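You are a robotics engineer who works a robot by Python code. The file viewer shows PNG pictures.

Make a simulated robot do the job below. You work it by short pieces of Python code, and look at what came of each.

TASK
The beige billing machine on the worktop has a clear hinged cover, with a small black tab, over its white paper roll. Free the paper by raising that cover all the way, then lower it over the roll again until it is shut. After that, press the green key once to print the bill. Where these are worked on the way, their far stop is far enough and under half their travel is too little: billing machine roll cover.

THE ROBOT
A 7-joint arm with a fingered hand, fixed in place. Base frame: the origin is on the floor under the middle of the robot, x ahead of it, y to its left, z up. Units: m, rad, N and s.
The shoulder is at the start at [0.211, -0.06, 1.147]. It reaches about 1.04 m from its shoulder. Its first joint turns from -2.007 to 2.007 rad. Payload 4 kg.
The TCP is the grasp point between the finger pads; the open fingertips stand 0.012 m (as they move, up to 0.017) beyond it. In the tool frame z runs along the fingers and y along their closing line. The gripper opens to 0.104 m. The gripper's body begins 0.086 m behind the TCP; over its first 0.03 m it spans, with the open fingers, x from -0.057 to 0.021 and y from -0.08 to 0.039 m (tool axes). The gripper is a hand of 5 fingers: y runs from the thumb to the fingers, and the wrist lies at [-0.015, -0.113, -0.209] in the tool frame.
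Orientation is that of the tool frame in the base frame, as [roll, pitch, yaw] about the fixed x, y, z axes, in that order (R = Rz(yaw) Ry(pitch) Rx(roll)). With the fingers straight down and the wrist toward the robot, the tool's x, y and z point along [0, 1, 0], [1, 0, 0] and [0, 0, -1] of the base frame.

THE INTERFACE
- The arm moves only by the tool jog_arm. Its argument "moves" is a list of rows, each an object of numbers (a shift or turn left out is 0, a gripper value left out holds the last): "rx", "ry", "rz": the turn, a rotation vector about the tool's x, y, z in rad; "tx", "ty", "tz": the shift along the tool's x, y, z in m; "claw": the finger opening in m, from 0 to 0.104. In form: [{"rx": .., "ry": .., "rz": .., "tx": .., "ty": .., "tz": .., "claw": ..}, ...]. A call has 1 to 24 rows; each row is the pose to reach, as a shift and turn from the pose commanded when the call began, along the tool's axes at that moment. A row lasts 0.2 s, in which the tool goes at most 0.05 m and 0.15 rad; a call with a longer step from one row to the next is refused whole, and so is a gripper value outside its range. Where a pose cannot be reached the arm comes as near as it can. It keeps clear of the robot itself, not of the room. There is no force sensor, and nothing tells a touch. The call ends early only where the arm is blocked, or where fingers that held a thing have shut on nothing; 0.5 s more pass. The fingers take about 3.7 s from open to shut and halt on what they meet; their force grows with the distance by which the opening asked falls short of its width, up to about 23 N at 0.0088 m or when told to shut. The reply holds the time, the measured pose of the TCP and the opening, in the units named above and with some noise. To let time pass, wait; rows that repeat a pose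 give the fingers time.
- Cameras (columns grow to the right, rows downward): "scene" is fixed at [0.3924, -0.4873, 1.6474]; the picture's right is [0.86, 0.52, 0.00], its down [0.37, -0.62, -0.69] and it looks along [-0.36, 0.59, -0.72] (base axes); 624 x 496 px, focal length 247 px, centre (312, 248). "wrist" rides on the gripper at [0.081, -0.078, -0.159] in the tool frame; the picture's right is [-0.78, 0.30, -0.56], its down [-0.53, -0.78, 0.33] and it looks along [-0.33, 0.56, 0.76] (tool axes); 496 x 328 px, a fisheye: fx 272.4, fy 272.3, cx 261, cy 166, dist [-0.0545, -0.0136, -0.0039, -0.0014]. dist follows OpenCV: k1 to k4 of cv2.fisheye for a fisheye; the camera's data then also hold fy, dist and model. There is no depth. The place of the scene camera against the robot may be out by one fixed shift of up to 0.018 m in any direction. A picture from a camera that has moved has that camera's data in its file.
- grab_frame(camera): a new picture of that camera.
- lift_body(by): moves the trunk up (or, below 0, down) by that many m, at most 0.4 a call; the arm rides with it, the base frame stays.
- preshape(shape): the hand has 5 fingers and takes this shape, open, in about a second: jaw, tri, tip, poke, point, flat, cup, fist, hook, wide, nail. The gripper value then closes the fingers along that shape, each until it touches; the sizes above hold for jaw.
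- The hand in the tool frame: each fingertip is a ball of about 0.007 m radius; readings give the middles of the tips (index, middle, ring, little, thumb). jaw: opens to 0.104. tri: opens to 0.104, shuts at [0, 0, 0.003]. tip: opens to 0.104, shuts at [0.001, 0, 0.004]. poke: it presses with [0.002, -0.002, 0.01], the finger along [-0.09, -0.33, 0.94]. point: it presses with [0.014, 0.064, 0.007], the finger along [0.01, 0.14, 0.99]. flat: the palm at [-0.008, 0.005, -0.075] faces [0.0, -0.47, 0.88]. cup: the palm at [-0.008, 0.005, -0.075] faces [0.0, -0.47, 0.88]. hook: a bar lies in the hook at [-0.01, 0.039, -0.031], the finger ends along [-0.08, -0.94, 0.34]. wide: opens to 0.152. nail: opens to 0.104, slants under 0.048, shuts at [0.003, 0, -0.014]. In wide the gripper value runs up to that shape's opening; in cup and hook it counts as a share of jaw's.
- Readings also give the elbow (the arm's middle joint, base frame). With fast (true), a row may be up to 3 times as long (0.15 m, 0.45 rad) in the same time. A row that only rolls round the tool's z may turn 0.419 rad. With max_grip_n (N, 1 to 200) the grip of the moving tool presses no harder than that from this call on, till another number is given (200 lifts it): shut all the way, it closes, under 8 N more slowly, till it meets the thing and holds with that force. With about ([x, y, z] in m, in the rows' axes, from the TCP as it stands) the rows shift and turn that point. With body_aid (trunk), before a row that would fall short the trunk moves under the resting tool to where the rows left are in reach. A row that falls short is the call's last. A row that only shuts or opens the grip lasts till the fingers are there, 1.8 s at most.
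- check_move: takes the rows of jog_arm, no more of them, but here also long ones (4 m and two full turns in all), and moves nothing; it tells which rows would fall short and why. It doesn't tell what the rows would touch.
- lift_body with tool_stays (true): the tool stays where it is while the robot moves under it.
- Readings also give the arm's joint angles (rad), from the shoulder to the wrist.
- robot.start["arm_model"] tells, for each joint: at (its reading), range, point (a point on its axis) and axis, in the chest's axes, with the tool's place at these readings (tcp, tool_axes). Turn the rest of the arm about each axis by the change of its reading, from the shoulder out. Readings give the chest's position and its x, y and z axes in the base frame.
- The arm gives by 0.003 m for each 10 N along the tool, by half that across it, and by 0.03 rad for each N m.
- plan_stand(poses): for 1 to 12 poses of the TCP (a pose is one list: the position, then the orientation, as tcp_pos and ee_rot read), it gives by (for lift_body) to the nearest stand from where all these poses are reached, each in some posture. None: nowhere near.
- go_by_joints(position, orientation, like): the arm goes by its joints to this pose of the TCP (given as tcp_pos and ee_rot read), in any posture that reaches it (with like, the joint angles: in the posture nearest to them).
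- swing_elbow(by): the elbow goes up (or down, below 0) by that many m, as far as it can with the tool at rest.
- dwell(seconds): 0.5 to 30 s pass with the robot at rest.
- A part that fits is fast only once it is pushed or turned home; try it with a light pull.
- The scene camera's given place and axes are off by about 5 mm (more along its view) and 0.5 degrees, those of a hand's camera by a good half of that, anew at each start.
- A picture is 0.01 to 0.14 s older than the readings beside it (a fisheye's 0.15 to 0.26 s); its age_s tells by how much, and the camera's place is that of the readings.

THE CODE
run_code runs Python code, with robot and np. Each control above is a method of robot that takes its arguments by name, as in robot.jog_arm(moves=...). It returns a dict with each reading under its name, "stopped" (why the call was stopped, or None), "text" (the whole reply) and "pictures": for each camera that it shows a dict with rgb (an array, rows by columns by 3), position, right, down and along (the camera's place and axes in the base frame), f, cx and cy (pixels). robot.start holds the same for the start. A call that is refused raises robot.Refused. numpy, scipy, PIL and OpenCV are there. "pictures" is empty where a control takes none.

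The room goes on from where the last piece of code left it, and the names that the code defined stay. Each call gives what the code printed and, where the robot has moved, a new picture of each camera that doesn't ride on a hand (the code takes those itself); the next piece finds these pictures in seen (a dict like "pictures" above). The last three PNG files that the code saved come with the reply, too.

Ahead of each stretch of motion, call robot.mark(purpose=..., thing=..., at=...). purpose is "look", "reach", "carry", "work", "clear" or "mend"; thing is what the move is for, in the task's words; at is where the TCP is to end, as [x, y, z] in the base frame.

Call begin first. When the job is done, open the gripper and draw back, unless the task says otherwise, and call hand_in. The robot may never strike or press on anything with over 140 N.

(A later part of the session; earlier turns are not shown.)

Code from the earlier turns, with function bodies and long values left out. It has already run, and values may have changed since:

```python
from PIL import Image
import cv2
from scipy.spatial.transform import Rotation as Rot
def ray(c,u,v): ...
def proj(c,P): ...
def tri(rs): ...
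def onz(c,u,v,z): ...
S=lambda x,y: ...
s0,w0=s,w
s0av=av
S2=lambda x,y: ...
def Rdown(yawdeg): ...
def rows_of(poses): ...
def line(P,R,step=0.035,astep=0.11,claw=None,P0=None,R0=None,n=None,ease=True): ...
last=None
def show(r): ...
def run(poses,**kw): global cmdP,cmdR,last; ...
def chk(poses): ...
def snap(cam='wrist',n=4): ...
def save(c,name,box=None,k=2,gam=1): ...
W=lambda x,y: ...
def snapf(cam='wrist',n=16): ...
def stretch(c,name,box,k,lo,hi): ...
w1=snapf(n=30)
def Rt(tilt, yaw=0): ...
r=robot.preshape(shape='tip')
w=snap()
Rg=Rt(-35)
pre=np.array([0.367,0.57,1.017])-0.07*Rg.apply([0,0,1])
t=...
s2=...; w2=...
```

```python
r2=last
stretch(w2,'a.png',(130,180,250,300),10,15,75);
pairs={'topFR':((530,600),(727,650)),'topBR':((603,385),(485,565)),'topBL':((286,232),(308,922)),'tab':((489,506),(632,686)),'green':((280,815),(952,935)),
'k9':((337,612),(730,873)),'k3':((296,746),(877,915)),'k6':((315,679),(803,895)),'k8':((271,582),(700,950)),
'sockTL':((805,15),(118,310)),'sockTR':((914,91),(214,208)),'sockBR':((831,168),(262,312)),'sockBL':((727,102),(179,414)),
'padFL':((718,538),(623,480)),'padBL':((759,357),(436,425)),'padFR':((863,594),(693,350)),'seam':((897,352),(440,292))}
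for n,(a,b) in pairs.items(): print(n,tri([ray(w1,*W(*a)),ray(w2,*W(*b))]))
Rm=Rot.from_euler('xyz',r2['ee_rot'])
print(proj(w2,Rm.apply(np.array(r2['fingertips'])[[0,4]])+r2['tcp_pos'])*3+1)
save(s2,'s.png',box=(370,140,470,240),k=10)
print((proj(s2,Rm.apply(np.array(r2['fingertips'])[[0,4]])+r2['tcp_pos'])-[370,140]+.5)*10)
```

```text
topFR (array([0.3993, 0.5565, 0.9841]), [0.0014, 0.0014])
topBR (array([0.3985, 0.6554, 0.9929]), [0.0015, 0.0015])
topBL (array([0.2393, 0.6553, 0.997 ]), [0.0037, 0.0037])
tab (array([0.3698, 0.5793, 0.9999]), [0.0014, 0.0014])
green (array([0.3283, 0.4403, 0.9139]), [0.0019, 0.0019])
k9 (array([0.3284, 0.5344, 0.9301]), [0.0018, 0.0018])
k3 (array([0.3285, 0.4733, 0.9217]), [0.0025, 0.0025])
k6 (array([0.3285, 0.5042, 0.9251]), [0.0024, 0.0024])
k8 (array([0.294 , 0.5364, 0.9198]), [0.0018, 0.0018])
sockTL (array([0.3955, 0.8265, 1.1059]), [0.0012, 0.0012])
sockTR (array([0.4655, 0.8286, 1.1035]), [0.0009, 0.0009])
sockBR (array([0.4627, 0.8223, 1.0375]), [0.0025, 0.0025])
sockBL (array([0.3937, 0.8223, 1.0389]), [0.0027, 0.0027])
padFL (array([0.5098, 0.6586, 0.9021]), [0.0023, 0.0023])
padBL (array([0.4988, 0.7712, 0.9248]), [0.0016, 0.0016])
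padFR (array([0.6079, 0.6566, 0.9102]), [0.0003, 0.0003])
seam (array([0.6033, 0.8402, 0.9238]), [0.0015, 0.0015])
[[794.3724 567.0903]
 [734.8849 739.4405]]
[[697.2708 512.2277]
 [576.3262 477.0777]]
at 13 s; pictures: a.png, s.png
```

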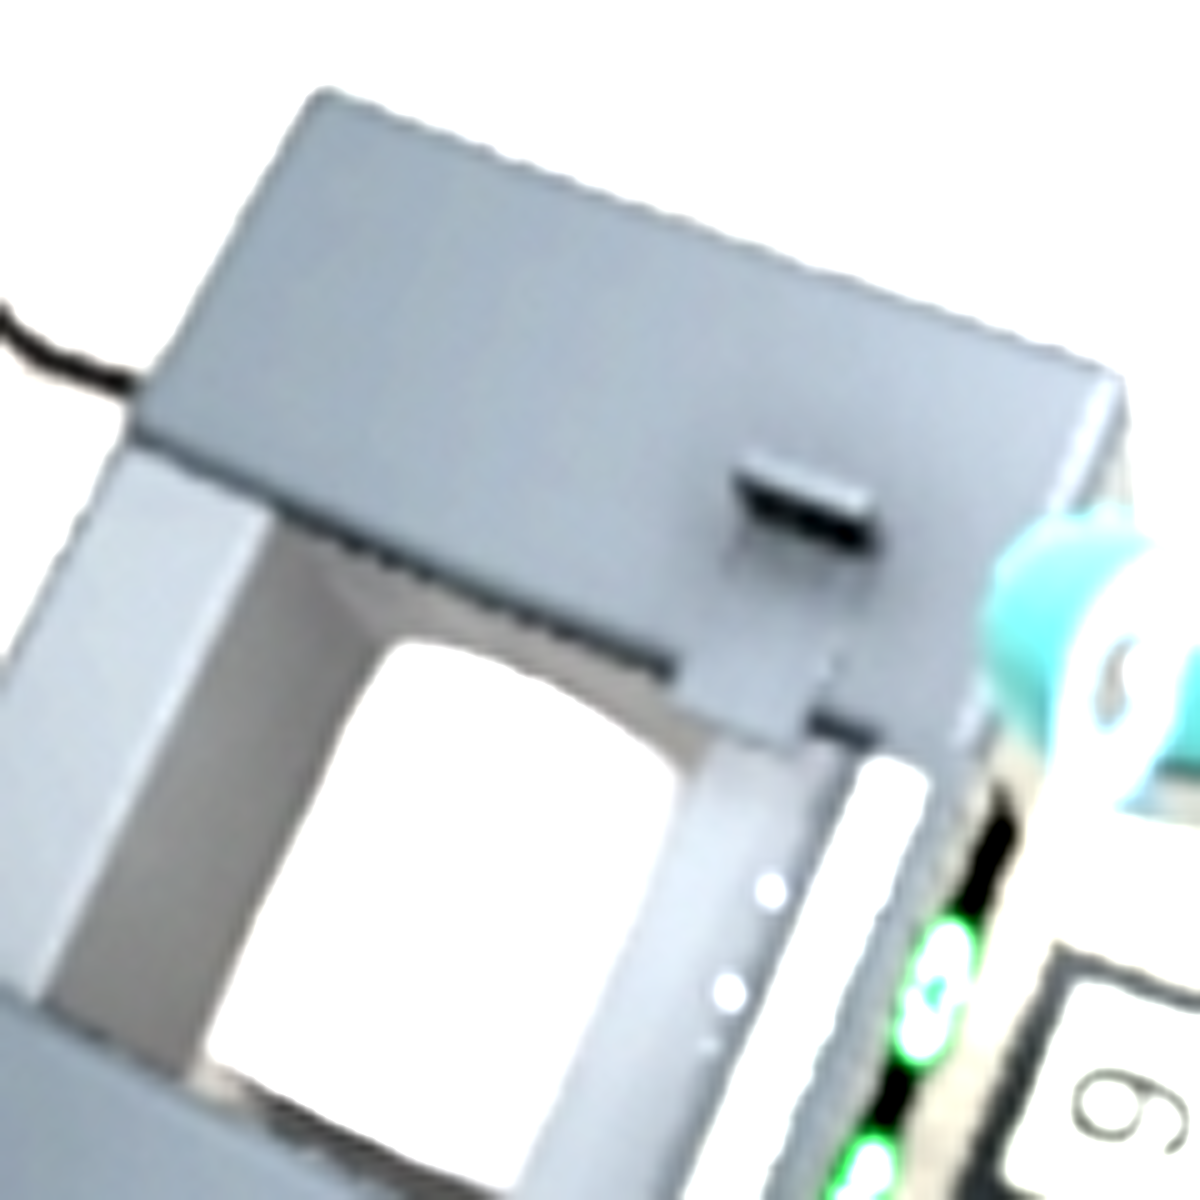

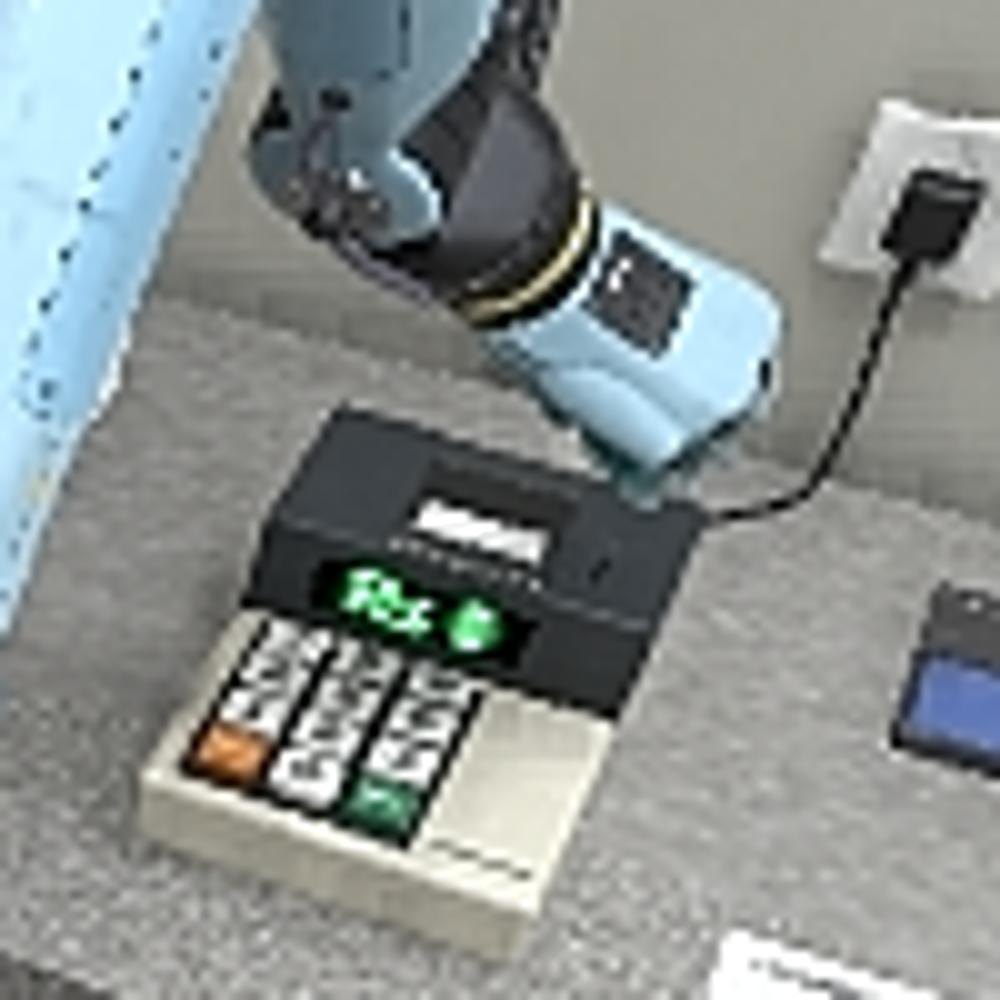

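```python
def ortho(c,z,x0,x1,y0,y1,res):
    xs=np.arange(x0,x1,res);ys=np.arange(y1,y0,-res)
    X,Y=np.meshgrid(xs,ys);P=np.stack([X.ravel(),Y.ravel(),np.full(X.size,z)],1)
    uv=proj(c,P).reshape(*X.shape,2).astype(np.float32)
    im=cv2.remap(c.get('fl',c['rgb']).astype(np.float32),uv[...,0],uv[...,1],cv2.INTER_CUBIC)
    return im,uv
a,uva=ortho(w1,0.9,0.1,0.7,0.35,0.92,0.001);b,uvb=ortho(w2,0.9,0.1,0.7,0.35,0.92,0.001);c_,_=ortho(dict(s0,rgb=s0av),0.9,0.1,0.7,0.35,0.92,0.001)
Image.fromarray(np.clip(np.hstack([a*1.3,b*1.3,c_]),0,255).astype(np.uint8)).save('a.png')
cs=[robot.grab_frame(camera='wrist') for i in range(6)]
print(cs[0].keys())
for c in cs: print(c['pictures']['wrist']['position'],c['pictures']['wrist']['along'],c.get('tcp_pos'),c.get('ee_rot'))
```

```text
dict_keys(['stopped', 'text', 'taken', 'pictures'])
[0.2882 0.5042 1.2527] [ 0.5532  0.163  -0.817 ] None None
[0.2882 0.5042 1.2527] [ 0.5532  0.163  -0.817 ] None None
[0.2882 0.5042 1.2527] [ 0.5532  0.163  -0.817 ] None None
[0.2882 0.5042 1.2527] [ 0.5532  0.163  -0.817 ] None None
[0.2882 0.5042 1.2527] [ 0.5532  0.163  -0.817 ] None None
[0.2882 0.5042 1.2527] [ 0.5532  0.163  -0.817 ] None None
at 13 s; pictures: a.png
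```

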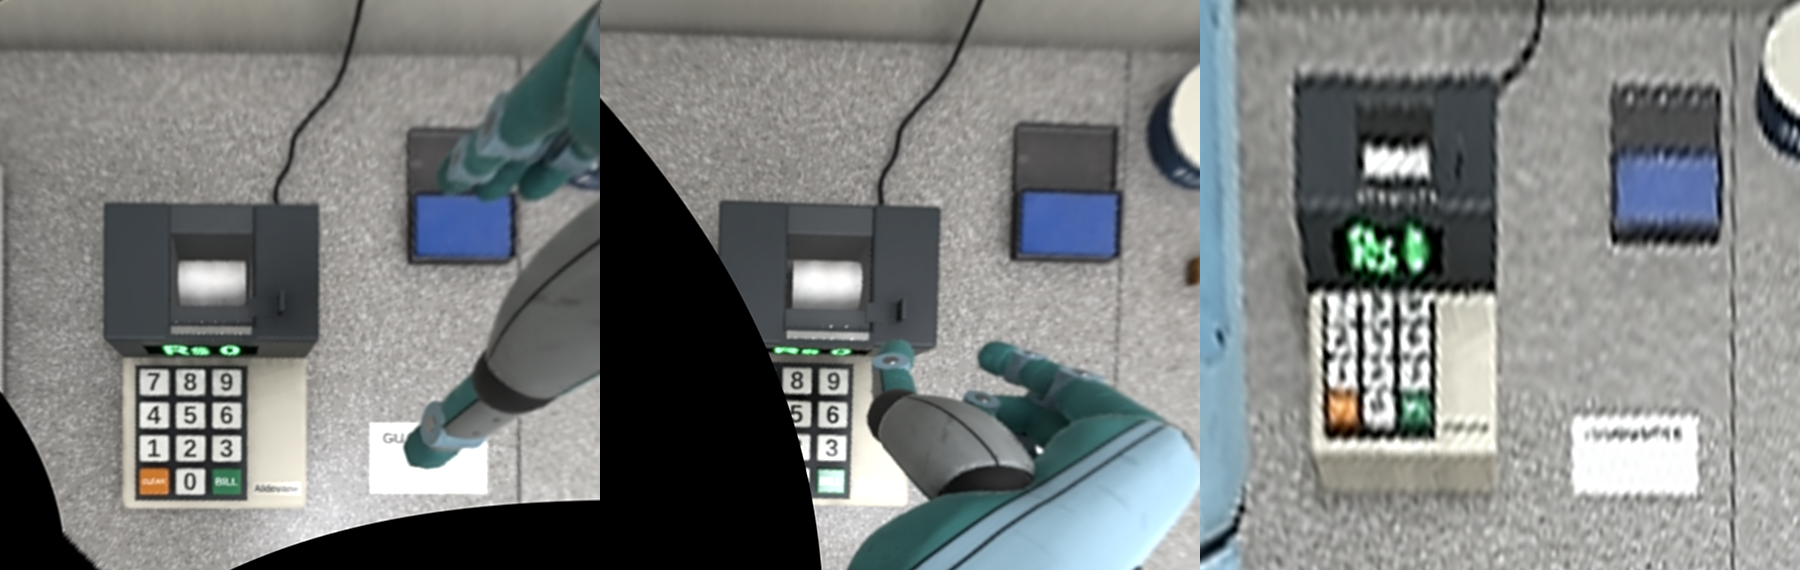

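```python
def gray(a):
    g=a.mean(2).astype(np.float32);return cv2.GaussianBlur(g,(0,0),1.0)-cv2.GaussianBlur(g,(0,0),6)
def match(ca,cb,z,pts,half=20,sr=25,res=0.001,thr=0.5,hp=True):
    out=[]
    for (x,y) in pts:
        L=(half+sr)*res
        A,ua=ortho(ca,z,x-L,x+L+res/2,y-L-res/2,y+L,res);B,ub=ortho(cb,z,x-L,x+L+res/2,y-L-res/2,y+L,res)
        if (A[sr:-sr,sr:-sr].sum(2)<5).any():continue
        ga,gb=(gray(A),gray(B)) if hp else (A.mean(2),B.mean(2))
        m=cv2.matchTemplate(gb,ga[sr:-sr,sr:-sr],cv2.TM_CCOEFF_NORMED)
        _,mx,_,(i,j)=cv2.minMaxLoc(m)
        if mx<thr or min(i,j)<1 or max(i,j)>2*sr-1:continue
        if (B[j:j+2*half+1,i:i+2*half+1].sum(2)<5).any():continue
        di=0.5*(m[j,i-1]-m[j,i+1])/(m[j,i-1]-2*m[j,i]+m[j,i+1]);dj=0.5*(m[j-1,i]-m[j+1,i])/(m[j-1,i]-2*m[j,i]+m[j+1,i])
        dx=(i+di-sr)*res;dy=-(j+dj-sr)*res
        out.append((x,y,dx,dy,mx,proj(ca,[x,y,z])[0],proj(cb,[x+dx,y+dy,z])[0]))
    return out
tp=[(x,y) for x in np.arange(0.16,0.38,0.04) for y in (0.75,0.79,0.83)]+[(0.46,y) for y in np.arange(0.6,0.84,0.04)]+[(0.48,0.62),(0.48,0.72),(0.52,0.83),(0.56,0.83),(0.60,0.83),(0.52,0.62),(0.56,0.625),(0.65,0.83)]
m12=match(w1,w2,0.9,tp,thr=0.35)
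for m in m12:print(np.array(m[:5]))
kp=[(0.1+x*.001,0.92-y*.001) for x in (153,190,227) for y in (382,415,448,481)]+[(0.377,0.431)]
k12=match(w1,w2,0.9,kp,half=34,sr=30,res=0.0005,hp=False)
for m in k12:print('k',np.array(m[:5]))
m01=match(w1,w0,0.9,[(x,y) for x in (0.5,0.54,0.58,0.62,0.66,0.68) for y in (0.44,0.47,0.5,0.53)],thr=0.35)
for m in m01:print('0',np.array(m[:5]))
m02=match(w2,w0,0.9,[(x,y) for x in np.arange(0.68,1.0,0.05) for y in (0.42,0.47,0.52,0.57,0.62)],half=25,thr=0.35)
for m in m02:print('02',np.array(m[:5]))
```

```text
[0.16   0.79   0.0036 0.0142 0.838 ]
[0.16   0.83   0.0041 0.016  0.8013]
[0.2    0.75   0.0033 0.0126 0.916 ]
[0.2    0.79   0.004  0.0134 0.8665]
[0.2    0.83   0.0049 0.0147 0.8262]
[0.24   0.75   0.0039 0.0116 0.9235]
[0.24   0.79   0.0047 0.0124 0.855 ]
[0.24   0.83   0.0054 0.0137 0.747 ]
[0.28   0.75   0.0043 0.0106 0.9127]
[0.28   0.79   0.0051 0.0115 0.905 ]
[0.28   0.83   0.0062 0.0128 0.8539]
[0.32   0.75   0.0048 0.0097 0.8651]
[0.32   0.79   0.0056 0.0107 0.8968]
[0.32   0.83   0.0068 0.0115 0.8547]
[0.36   0.75   0.0051 0.0083 0.9599]
[0.36   0.79   0.0059 0.0096 0.8603]
[0.36   0.83   0.0074 0.0109 0.8669]
[0.46   0.6    0.0006 0.0048 0.7653]
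[0.46   0.64   0.002  0.0048 0.6101]
[0.46   0.68   0.0034 0.0053 0.7275]
[0.46   0.72   0.0044 0.006  0.739 ]
[0.46   0.76   0.0059 0.0064 0.8504]
[0.46   0.8    0.0067 0.0072 0.845 ]
[0.48   0.62   0.0009 0.0045 0.858 ]
[0.48   0.72   0.0045 0.0055 0.7176]
[0.52   0.83   0.0083 0.0065 0.9374]
[0.56   0.83   0.0085 0.0059 0.9232]
[0.6    0.83   0.0094 0.0045 0.4139]
[0.52   0.62   0.001  0.0033 0.8036]
[0.56   0.625  0.0004 0.0023 0.7005]
[ 0.65    0.83    0.0063 -0.0172  0.7166]
k [0.327  0.538  0.0071 0.0009 0.9851]
k [0.327  0.505  0.0062 0.0006 0.9813]
k [0.327  0.472  0.0053 0.0005 0.9793]
k [0.327  0.439  0.0045 0.0005 0.8344]
0 [ 0.58    0.44   -0.0058 -0.0089  0.3879]
0 [0.62   0.44   0.0023 0.0001 0.4937]
0 [ 0.62    0.47    0.0027 -0.0176  0.6213]
0 [0.68   0.53   0.0198 0.0034 0.3729]
02 [ 0.78    0.62   -0.0206  0.003   0.3802]
02 [ 0.83    0.42   -0.0223 -0.017   0.3549]
02 [ 0.93    0.52   -0.0166 -0.0015  0.3553]
at 13 s; pictures: none, as the robot has not moved
```

```python
def overlay(c,box,k,circles=(),lines=(),gam=0.6,lohi=None):
    im=c.get('fl',c['rgb']).astype(np.float32)[box[1]:box[3],box[0]:box[2]]
    im=cv2.resize(im,None,fx=k,fy=k,interpolation=cv2.INTER_CUBIC)
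    if lohi: im=(255*np.clip((im-lohi[0])/(lohi[1]-lohi[0]),0,1)).astype(np.uint8)
    else: im=(255*np.clip(im/255,0,1)**gam).astype(np.uint8)
    im=np.ascontiguousarray(im)
    f=lambda P:((proj(c,P)-box[:2]+.5)*k-.5).round().astype(np.int32)
    for P,rad in circles:
        d=np.array(P)-c['position'];d/=np.linalg.norm(d);e=np.cross(d,[0,0.3,1]);e/=np.linalg.norm(e);g=np.cross(d,e)
        t=np.linspace(0,2*np.pi,40)[:,None]
        cv2.polylines(im,[f(P+rad*(np.cos(t)*e+np.sin(t)*g))],True,(255,0,0),1)
    for L in lines:
        L=np.array(L,float);Q=np.vstack([np.linspace(L[i],L[i+1],10) for i in range(len(L)-1)])
        cv2.polylines(im,[f(Q)],False,(255,0,0),1)
    return im
def tipsw(r):return Rot.from_euler('xyz',r['ee_rot']).apply(np.array(r['fingertips']))+r['tcp_pos']
rT=r;wT=w
a=overlay(w2,(200,120,300,310),6,[(p,0.007) for p in tipsw(r2)[[0,4]]])
b=overlay(wT,(200,120,300,310),6,[(p,0.007) for p in tipsw(rT)[[0,4]]])
c_=overlay(w0,(200,120,320,310),6,[(p,0.007) for p in tipsw(robot.start)])
Image.fromarray(np.hstack([a,b,c_])).save('a.png')
```

```text
at 13 s; pictures: a.png
```

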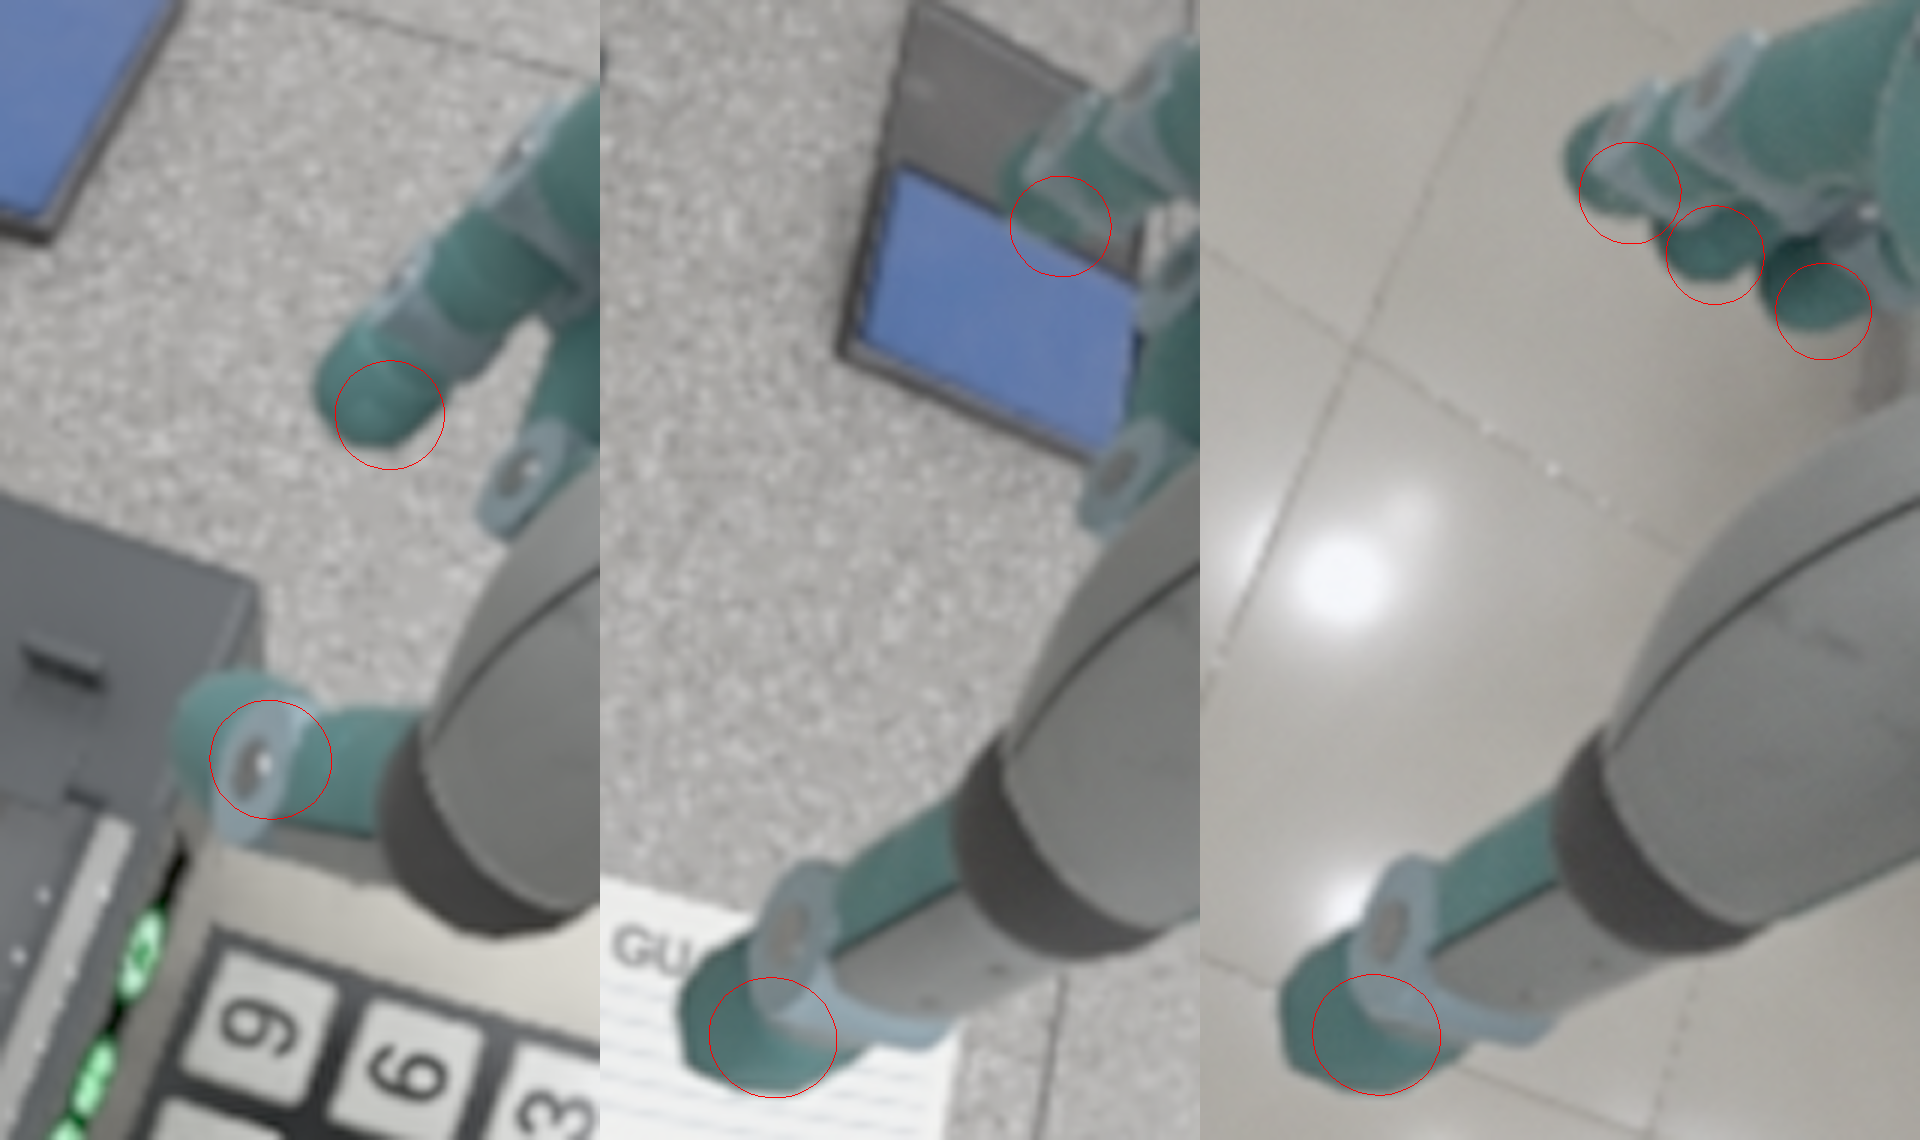

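```python
from scipy.optimize import least_squares
def adj(c,m,e=None):
    A=np.stack([c['right'],c['down'],c['along']],1);U,_,V=np.linalg.svd(A);A=U@V
    p=c['position']+A@m[:3];A=A@Rot.from_rotvec(m[3:6]).as_matrix()
    if e is not None:
        Re=Rot.from_rotvec(e[3:]).as_matrix();t=c['tcp']
        p=t+Re@(p-t)+e[:3];A=Re@A
    return dict(c,position=p,right=A[:,0],down=A[:,1],along=A[:,2])
w0['tcp']=np.array(robot.start['tcp_pos']);w1['tcp']=np.array([0.4291,0.52,1.1206]);w2['tcp']=np.array(r2['tcp_pos'])
views={'w0':w0,'w1':w1,'w2':w2}
H=lambda x,y:((x+.5)/2-.5,(y+.5)/2-.5)
F=lambda x,y:(200+(x+.5)/6-.5,120+(y+.5)/6-.5)
obs={}
def add(n,v,uv,sig):obs.setdefault(n,[]).append((v,np.array(uv,float),sig))
for n,(a,b) in pairs.items():
    if n in('k9','k3','k6'):continue
    add(n,'w1',W(*a),0.7);add(n,'w2',W(*b),0.7)
for n,m in zip(['k9','k6','k3'],k12):add(n,'w1',m[5],.2);add(n,'w2',m[6],.2)
for i,m in enumerate(m12):
    if m[4]>0.75:add('t%d'%i,'w1',m[5],.2);add('t%d'%i,'w2',m[6],.2)
for n,a,b in [('FRtop',(682,858),(428,918)),('FLtop',(130,665),(90,770)),('topFR',(840,458),None),('topFL',(308,308),(167,432)),('topBR',(920,295),None),('topBL',(408,148),None),('green',(464,700),None),('orange',(254,627),(147,745))]:
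    add(n,'s',S2(*a),0.6)
    if b:add(n,'w1',W(*b),0.7)
for n,a in dict(sockTL=(690,68),sockTR=(822,97),sockBR=(762,212),sockBL=(640,183),seam=(918,405),seamF=(822,945),cBL=(580,652),cBR=(797,718),cFR=(780,800),cFL=(557,722),padBL=(727,408)).items():add(n,'s',S(*a),0.6)
for n,a in dict(cBL=(588,795),cFL=(562,928),cFR=(764,962)).items():add(n,'w1',W(*a),0.7)
for n,a in dict(seamF=(163,470),cFR=(60,438),cBR=(12,388)).items():add(n,'w0',H(*a),0.8)
tipobs=[(w2,tipsw(r2)[0],F(372,390),1),(w2,tipsw(r2)[4],F(245,738),1.5),(wT,tipsw(rT)[0],F(451,193),1.3),(wT,tipsw(rT)[4],F(155,1017),1.5),(w0,tipsw(robot.start)[0],F(414,165),1.3),(w0,tipsw(robot.start)[1],F(504,232),1.3),(w0,tipsw(robot.start)[2],F(610,283),1.3)]
def BA(sp=0.0004,sr=0.0015):
    global cams,pts,mw,ms,planes
    names=list(obs);vs=list(views)
    P0=[tri([ray(s0 if v=='s' else views[v],*uv) for v,uv,_ in obs[n]])[0] for n in names]
    groups=[[n for n in names if (n[0]=='t' and n[1].isdigit()) or n in('seam','seamF','cBL','cBR','cFL','cFR')],[n for n in names if n.startswith('top')],[n for n in names if n[0]=='k' or n in('green','orange')]]
    x0=np.concatenate([np.zeros(12+6*len(vs)),[0.9,1.0,0.95],np.ravel(P0)]);o=12+6*len(vs)
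    byv={v:[(i,uv,sg) for i,n in enumerate(names) for vv,uv,sg in obs[n] if vv==v] for v in vs+['s']}
    byv={v:(np.array([a[0] for a in L]),np.array([a[1] for a in L]),np.array([a[2] for a in L])) for v,L in byv.items()}
    def getc(x):
        c={v:adj(views[v],x[:6],x[12+6*i:18+6*i]) for i,v in enumerate(vs)};c['s']=adj(s0,x[6:12]);return c
    def f(x):
        c=getc(x);P=x[o+3:].reshape(-1,3)
        R=[x[:3]/0.003,x[3:6]/0.006,x[6:9]/0.01,x[9:12]/0.009,(x[12:o].reshape(-1,6)/([sp]*3+[sr]*3)).ravel()]
        for v,(I,UV,SG) in byv.items():R.append(((proj(c[v],P[I])-UV)/SG[:,None]).ravel())
        for g,z in zip(groups,x[o:o+3]):R.append((P[[names.index(n) for n in g],2]-z)/0.0003)
        for cc,p,uv,sg in tipobs:R.append((proj(adj(cc,x[:6]),p)[0]-uv)/sg)
        return np.concatenate(R)
    so=least_squares(f,x0,x_scale=0.001,loss='soft_l1',f_scale=2)
    x=so.x;sd=np.sqrt(np.diag(np.linalg.inv(so.jac.T@so.jac)))
    cams=getc(x);mw=x[:6];ms=x[6:12];planes=x[o:o+3];pts=dict(zip(names,x[o+3:].reshape(-1,3)))
    print('cost',so.cost,len(so.fun)-len(x));print('mw',mw,sd[:6]);print('ms',ms);print(x[12:o].reshape(-1,6));print('planes',planes,sd[o:o+3])
    for i,n in enumerate(names):
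        if not(n[0]=='t' and n[1].isdigit()):print(n,pts[n],sd[o+3+3*i:o+6+3*i],[np.round(np.linalg.norm(proj(cams[v],pts[n])[0]-uv),1).item() for v,uv,_ in obs[n]])
BA()
```

```text
cost 54.68940996245033 121
mw [ 0.      0.0043  0.0005  0.0051  0.007  -0.0054] [0.0006 0.0006 0.0014 0.0023 0.0024 0.003 ]
ms [-0.0016  0.0159 -0.0062 -0.0101 -0.0007  0.0105]
[[-0.      0.      0.      0.0002  0.0002 -0.0001]
 [-0.0003 -0.0003  0.      0.0017  0.0017 -0.0049]
 [ 0.0003  0.0003 -0.     -0.0032 -0.0017  0.0212]]
planes [0.8645 0.9634 0.9181] [0.0027 0.0029 0.0025]
topFR [0.4064 0.5596 0.9634] [0.0012 0.0011 0.0029] [0.5, 0.5, 0.2]
topBR [0.4074 0.671  0.9633] [0.0014 0.002  0.0029] [0.7, 0.6, 0.5]
topBL [0.2313 0.6711 0.9634] [0.0014 0.0021 0.0029] [0.4, 0.3, 0.2]
tab [0.3742 0.5829 0.9821] [0.0016 0.0021 0.0054] [0.7, 0.6]
green [0.3309 0.4383 0.9181] [0.001  0.001  0.0026] [0.3, 0.2, 0.2]
k8 [0.2957 0.533  0.9181] [0.0011 0.0011 0.0026] [0.8, 0.7]
sockTL [0.4114 0.9035 1.0673] [0.0028 0.0098 0.0047] [0.5, 0.5, 0.3]
sockTR [0.4967 0.9055 1.0658] [0.0034 0.0074 0.0038] [0.3, 0.5, 0.3]
sockBR [0.4942 0.8978 0.9844] [0.0035 0.0077 0.0052] [0.2, 0.4, 0.4]
sockBL [0.4107 0.9011 0.9828] [0.0027 0.0097 0.0064] [0.1, 0.2, 0.4]
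padFL [0.5301 0.6753 0.8654] [0.0058 0.0052 0.0103] [0.3, 0.2]
padBL [0.5264 0.8141 0.8722] [0.0032 0.0051 0.0057] [0.4, 0.6, 0.3]
padFR [0.641  0.6762 0.8713] [0.0092 0.0057 0.011 ] [0.3, 0.3]
seam [0.6517 0.9026 0.8645] [0.0029 0.0035 0.0027] [0.4, 0.4, 0.2]
k9 [0.3313 0.5326 0.9181] [0.0008 0.0008 0.0026] [0.1, 0.0]
k6 [0.3312 0.5012 0.9181] [0.0008 0.0008 0.0026] [0.1, 0.1]
k3 [0.3311 0.47   0.918 ] [0.0008 0.0008 0.0026] [0.1, 0.1]
FRtop [0.4078 0.4144 0.9064] [0.0014 0.0013 0.0039] [0.2, 0.1]
FLtop [0.2321 0.4134 0.9097] [0.0016 0.0015 0.0041] [0.2, 0.1]
topFL [0.231  0.5594 0.9633] [0.0015 0.0016 0.0029] [0.4, 0.1]
orange [0.2618 0.4401 0.9181] [0.0013 0.0013 0.0026] [0.2, 0.1]
seamF [0.6519 0.3218 0.8644] [0.0018 0.0016 0.0027] [0.7, 0.5]
cBL [0.4865 0.5    0.8644] [0.0016 0.0014 0.0027] [0.4, 0.1]
cBR [0.6142 0.4983 0.8645] [0.002  0.0024 0.0027] [0.7, 0.4]
cFR [0.6146 0.4235 0.8645] [0.0017 0.0013 0.0027] [0.2, 0.0, 0.1]
cFL [0.4871 0.4236 0.8645] [0.0015 0.0014 0.0027] [0.2, 0.1]
at 13 s; pictures: none, as the robot has not moved
```

```python
for c,rr in [(w0,robot.start),(w1,dict(ee_rot=[-3.136,0,2.967],tcp_pos=[0.4291,0.52,1.1206])),(wT,rT),(w2,r2)]:
    R=Rot.from_euler('xyz',rr['ee_rot']).inv()
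    print(R.apply(c['position']-rr['tcp_pos']),R.apply(c['right']),R.apply(c['down']),R.apply(c['along']))
BA(0.002,0.01)
```

```text
[ 0.0813 -0.0778 -0.1593] [-0.7762  0.2978 -0.5556] [-0.5351 -0.7774  0.3309] [-0.3334  0.5541  0.7628]
[ 0.0814 -0.0778 -0.1601] [-0.7766  0.2963 -0.556 ] [-0.5346 -0.7769  0.3327] [-0.3334  0.5556  0.7617]
[ 0.0813 -0.0777 -0.16  ] [-0.7765  0.2964 -0.5561] [-0.5346 -0.7769  0.3325] [-0.3335  0.5555  0.7617]
[ 0.0811 -0.0788 -0.1592] [-0.778   0.2922 -0.5561] [-0.5315 -0.7781  0.3348] [-0.335   0.5561  0.7607]
cost 18.77946601502366 121
mw [ 0.0013  0.003   0.0015 -0.0024  0.003  -0.004 ] [0.001  0.0011 0.0016 0.0048 0.0046 0.0046]
ms [ 0.0025  0.0114 -0.0005 -0.0116 -0.0017  0.0129]
[[-0.0005 -0.0002  0.0001 -0.0003  0.0042 -0.0018]
 [-0.0004 -0.0005 -0.0006  0.0048 -0.0004 -0.0029]
 [ 0.0007  0.0009  0.0008 -0.0123 -0.0097  0.0179]]
planes [0.8669 0.9645 0.9202] [0.0045 0.0042 0.0042]
topFR [0.4066 0.5586 0.9645] [0.0021 0.0021 0.0042] [0.4, 0.5, 0.3]
topBR [0.4076 0.6691 0.9645] [0.0023 0.0031 0.0042] [0.5, 0.4, 0.5]
topBL [0.2328 0.6696 0.9645] [0.0026 0.0033 0.0042] [0.3, 0.2, 0.1]
tab [0.3746 0.582  0.9828] [0.0022 0.0027 0.006 ] [0.4, 0.4]
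green [0.3312 0.4379 0.9202] [0.002  0.002  0.0042] [0.2, 0.1, 0.2]
k8 [0.2964 0.5321 0.9202] [0.0021 0.0022 0.0042] [0.7, 0.6]
sockTL [0.4119 0.8999 1.0665] [0.0038 0.0105 0.0055] [0.5, 0.6, 0.4]
sockTR [0.4966 0.902  1.0648] [0.0043 0.0083 0.0047] [0.3, 0.5, 0.4]
sockBR [0.4939 0.8934 0.9845] [0.0043 0.0087 0.006 ] [0.2, 0.3, 0.3]
sockBL [0.411  0.8963 0.9832] [0.0037 0.0106 0.0071] [0.1, 0.1, 0.3]
padFL [0.5287 0.6719 0.8684] [0.0062 0.0059 0.0109] [0.3, 0.3]
padBL [0.5254 0.8095 0.874 ] [0.0041 0.0064 0.0067] [0.4, 0.6, 0.3]
padFR [0.6378 0.6722 0.8748] [0.0094 0.0064 0.0114] [0.2, 0.2]
seam [0.649  0.8958 0.8669] [0.0046 0.0062 0.0045] [0.4, 0.5, 0.2]
k9 [0.3317 0.5316 0.9202] [0.0019 0.002  0.0042] [0.0, 0.0]
k6 [0.3316 0.5005 0.9202] [0.0019 0.0019 0.0042] [0.0, 0.0]
k3 [0.3315 0.4694 0.9202] [0.0019 0.0018 0.0042] [0.0, 0.0]
FRtop [0.4075 0.414  0.9085] [0.0023 0.0021 0.005 ] [0.2, 0.1]
FLtop [0.233  0.4133 0.9119] [0.0025 0.0024 0.0051] [0.2, 0.1]
topFL [0.2321 0.5586 0.9645] [0.0024 0.0025 0.0042] [0.4, 0.1]
orange [0.2626 0.4399 0.9202] [0.0022 0.0022 0.0042] [0.2, 0.1]
seamF [0.6491 0.3215 0.8668] [0.0034 0.0027 0.0045] [0.6, 0.5]
cBL [0.4856 0.4986 0.8668] [0.0026 0.0024 0.0045] [0.4, 0.1]
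cBR [0.6124 0.4976 0.8669] [0.0035 0.0036 0.0045] [0.5, 0.3]
cFR [0.6126 0.4228 0.8669] [0.0032 0.0026 0.0045] [0.2, 0.1, 0.3]
cFL [0.4862 0.4228 0.8669] [0.0026 0.0023 0.0045] [0.2, 0.1]
at 13 s; pictures: none, as the robot has not moved
```

```python
AM=robot.start['arm_model']
def fk(q,chest):
    R=np.eye(3);t=np.zeros(3);ax=[];pt=[]
    for i in range(7):
        a=np.array(AM['axis'][i]);p=np.array(AM['point'][i])
        ax.append(R@a);pt.append(R@p+t+chest)
        Ri=Rot.from_rotvec(a*(q[i]-AM['at'][i])).as_matrix()
        t=R@(p-Ri@p)+t;R=R@Ri
    return R@AM['tcp']+t+chest,R@np.array(AM['tool_axes']).T,np.array(ax),np.array(pt)
def jac(q,chest):
    p,R,ax,pt=fk(q,np.array(chest));return np.vstack([np.cross(ax,p-pt).T,ax.T])
w0['J']=jac(robot.start['joint angles'],robot.start['chest position']);w1['J']=jac(rT['joint angles'],rT['chest position']);w2['J']=jac(r2['joint angles'],r2['chest position'])
import inspect
def BA(sj=[0.002,0.002,0.003,0.002,0.006,0.006,0.015],sp=0.0004,sr=0.0015,quiet=False):
    global cams,pts,mw,ms,planes,perr
    names=list(obs);vs=list(views)
    P0=[pts[n] if n in pts else tri([ray(s0 if v=='s' else views[v],*uv) for v,uv,_ in obs[n]])[0] for n in names]
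    groups=[[n for n in names if (n[0]=='t' and n[1].isdigit()) or n in('seam','seamF','cBL','cBR','cFL','cFR')],[n for n in names if n.startswith('top')],[n for n in names if n[0]=='k' or n in('green','orange')]]
    x0=np.concatenate([np.zeros(12+6*len(vs)),planes,np.ravel(P0)]);o=12+6*len(vs)
    Wm=[np.linalg.inv(np.linalg.cholesky(views[v]['J']@np.diag(np.square(sj))@views[v]['J'].T+np.diag([sp**2]*3+[sr**2]*3))) for v in vs]
    byv={v:[(i,uv,sg) for i,n in enumerate(names) for vv,uv,sg in obs[n] if vv==v] for v in vs+['s']}
    byv={v:(np.array([a[0] for a in L]),np.array([a[1] for a in L]),np.array([a[2] for a in L])) for v,L in byv.items()}
    gi=[[names.index(n) for n in g] for g in groups]
    def getc(x):
        c={v:adj(views[v],x[:6],x[12+6*i:18+6*i]) for i,v in enumerate(vs)};c['s']=adj(s0,x[6:12]);return c
    def f(x):
        c=getc(x);P=x[o+3:].reshape(-1,3)
        R=[x[:3]/0.003,x[3:6]/0.005,x[6:9]/0.01,x[9:12]/0.009]+[Wm[i]@x[12+6*i:18+6*i] for i in range(len(vs))]
        for v,(I,UV,SG) in byv.items():R.append(((proj(c[v],P[I])-UV)/SG[:,None]).ravel())
        for g,z in zip(gi,x[o:o+3]):R.append((P[g,2]-z)/0.0003)
        for cc,p,uv,sg in tipobs:R.append((proj(adj(cc,x[:6]),p)[0]-uv)/sg)
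        return np.concatenate(R)
    so=least_squares(f,x0,x_scale=0.001,loss='soft_l1',f_scale=2)
    x=so.x;sd=np.sqrt(np.diag(np.linalg.inv(so.jac.T@so.jac)))
    cams=getc(x);mw=x[:6];ms=x[6:12];planes=x[o:o+3];pts=dict(zip(names,x[o+3:].reshape(-1,3)));perr=dict(zip(vs,x[12:o].reshape(-1,6)))
    print('cost',so.cost,len(so.fun)-len(x));print('mw',mw,sd[:6]);print('ms',ms);print(x[12:o].reshape(-1,6));print('planes',planes,sd[o:o+3])
    for i,n in enumerate(names):
        if n[:3] in('top','tab','gre','k9'):print(n,pts[n],sd[o+3+3*i:o+6+3*i],[np.round(np.linalg.norm(proj(cams[v],pts[n])[0]-uv),1).item() for v,uv,_ in obs[n]])
Z=lambda o,k:(lambda x,y:(o[0]+(x+.5)/k-.5,o[1]+(y+.5)/k-.5))
Z1=Z((80,80),9);Z2=Z((130,180),10)
for n,a,b in [('tabF',(735,855),(870,503)),('tabB',(773,748),(746,459))]:add(n,'w1',Z1(*a),.5);add(n,'w2',Z2(*b),.5)
BA()
zt=planes[1]
for dz in (0,0.003,0.006):
    print(dz)
    for n,a,b in [('covBR',(790,303),(135,428)),('covFR',(562,876),(872,745)),('armB',(615,718),(678,665)),('armF',(570,822),(808,718)),('tabbase',(703,870),(862,553))]:
        print(n,onz(cams['w1'],*Z1(*a),zt+dz),onz(cams['w2'],*Z2(*b),zt+dz))
```

```text
cost 20.08060683734024 123
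mw [ 0.0007  0.0025  0.0011 -0.0046  0.0054 -0.0026] [0.0008 0.0008 0.0016 0.0033 0.0035 0.0043]
ms [ 0.0045  0.0108 -0.0023 -0.0154 -0.0033  0.0086]
[[-0.0004 -0.0003 -0.0003 -0.0007  0.0016 -0.0011]
 [-0.0006 -0.0003 -0.0004 -0.0008 -0.0028  0.0046]
 [ 0.0002  0.0005  0.0005 -0.017  -0.0169  0.024 ]]
planes [0.8673 0.9634 0.9195] [0.0041 0.0039 0.0039]
topFR [0.4069 0.558  0.9634] [0.002  0.0018 0.0039] [0.4, 0.5, 0.4]
topBR [0.4072 0.6685 0.9634] [0.0023 0.0029 0.0039] [0.5, 0.4, 0.5]
topBL [0.2324 0.6678 0.9634] [0.0027 0.003  0.0039] [0.3, 0.2, 0.2]
tab [0.3745 0.5814 0.9819] [0.0022 0.0025 0.0058] [0.4, 0.4]
green [0.3319 0.4362 0.9195] [0.002  0.0017 0.0039] [0.2, 0.1, 0.2]
k9 [0.332  0.5302 0.9195] [0.0019 0.0017 0.0039] [0.1, 0.0]
topFL [0.232  0.557  0.9634] [0.0026 0.0022 0.0039] [0.4, 0.1]
tabF [0.376  0.5748 0.9792] [0.002  0.0021 0.0048] [0.1, 0.0]
tabB [0.3751 0.589  0.9825] [0.0021 0.0023 0.0051] [0.7, 0.6]
0
covBR [0.3547 0.6668 0.9634] [0.3551 0.6669 0.9634]
covFR [0.3561 0.568  0.9634] [0.3543 0.5677 0.9634]
armB [0.3551 0.5924 0.9634] [0.3549 0.5916 0.9634]
armF [0.3545 0.5756 0.9634] [0.3546 0.5755 0.9634]
tabbase [0.3745 0.5772 0.9634] [0.3753 0.5774 0.9634]
0.003
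covBR [0.3545 0.6648 0.9664] [0.3544 0.6652 0.9664]
covFR [0.3559 0.567  0.9664] [0.3536 0.567  0.9664]
armB [0.3549 0.5911 0.9664] [0.3542 0.5907 0.9664]
armF [0.3543 0.5745 0.9664] [0.3539 0.5747 0.9664]
tabbase [0.3742 0.576  0.9664] [0.3743 0.5766 0.9664]
0.006
covBR [0.3544 0.6628 0.9694] [0.3536 0.6635 0.9694]
covFR [0.3557 0.5659 0.9694] [0.3529 0.5664 0.9694]
armB [0.3547 0.5898 0.9694] [0.3534 0.5897 0.9694]
armF [0.3541 0.5734 0.9694] [0.3532 0.574  0.9694]
tabbase [0.3738 0.5749 0.9694] [0.3734 0.5759 0.9694]
at 13 s; pictures: none, as the robot has not moved
```

```python
zt_=Rg.apply([0,0,1])
G=np.array([0.3755,0.582,0.975])-0.0035*zt_
P=G-0.028*zt_
robot.mark(purpose='reach',thing='black tab of the roll cover',at=P.tolist())
r3=run(line(P,Rg,step=0.018,claw=0.022))
def newview(n,r):
    c=snapf(n=20);c['tcp']=np.array(r['tcp_pos']);c['J']=jac(r['joint angles'],r['chest position']);return c
w3=newview('w3',r3);save(w3,'w.png',k=3,gam=0.7)
stretch(w3,'a.png',(170,160,290,280),10,10,80);
```

```text
{'stopped': None, 'time_s': 14.4, 'tcp_pos': [0.3743, 0.5646, 1.0022], 'ee_rot': [-3.141, -0.61, 1.573], 'width': 0.0223, 'joint angles': [-1.342, 0.611, 0.161, 2.021, 1.326, -0.679, 0.141], 'elbow': [0.2686, 0.2097, 1.472], 'chest position': [0.213, 0.0007, 1.1468]}
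tips [[0.0001, 0.0171, 0.0045], [-0.0089, -0.0045, -0.0468], [-0.0251, -0.0067, -0.0547], [-0.0375, -0.0081, -0.0619], [-0.0005, -0.0192, 0.0037]]
err [-0.0012  0.0007  0.0014] [-0.0009  0.0005  0.0025]
at 14 s; pictures: scene, w.png, a.png
```

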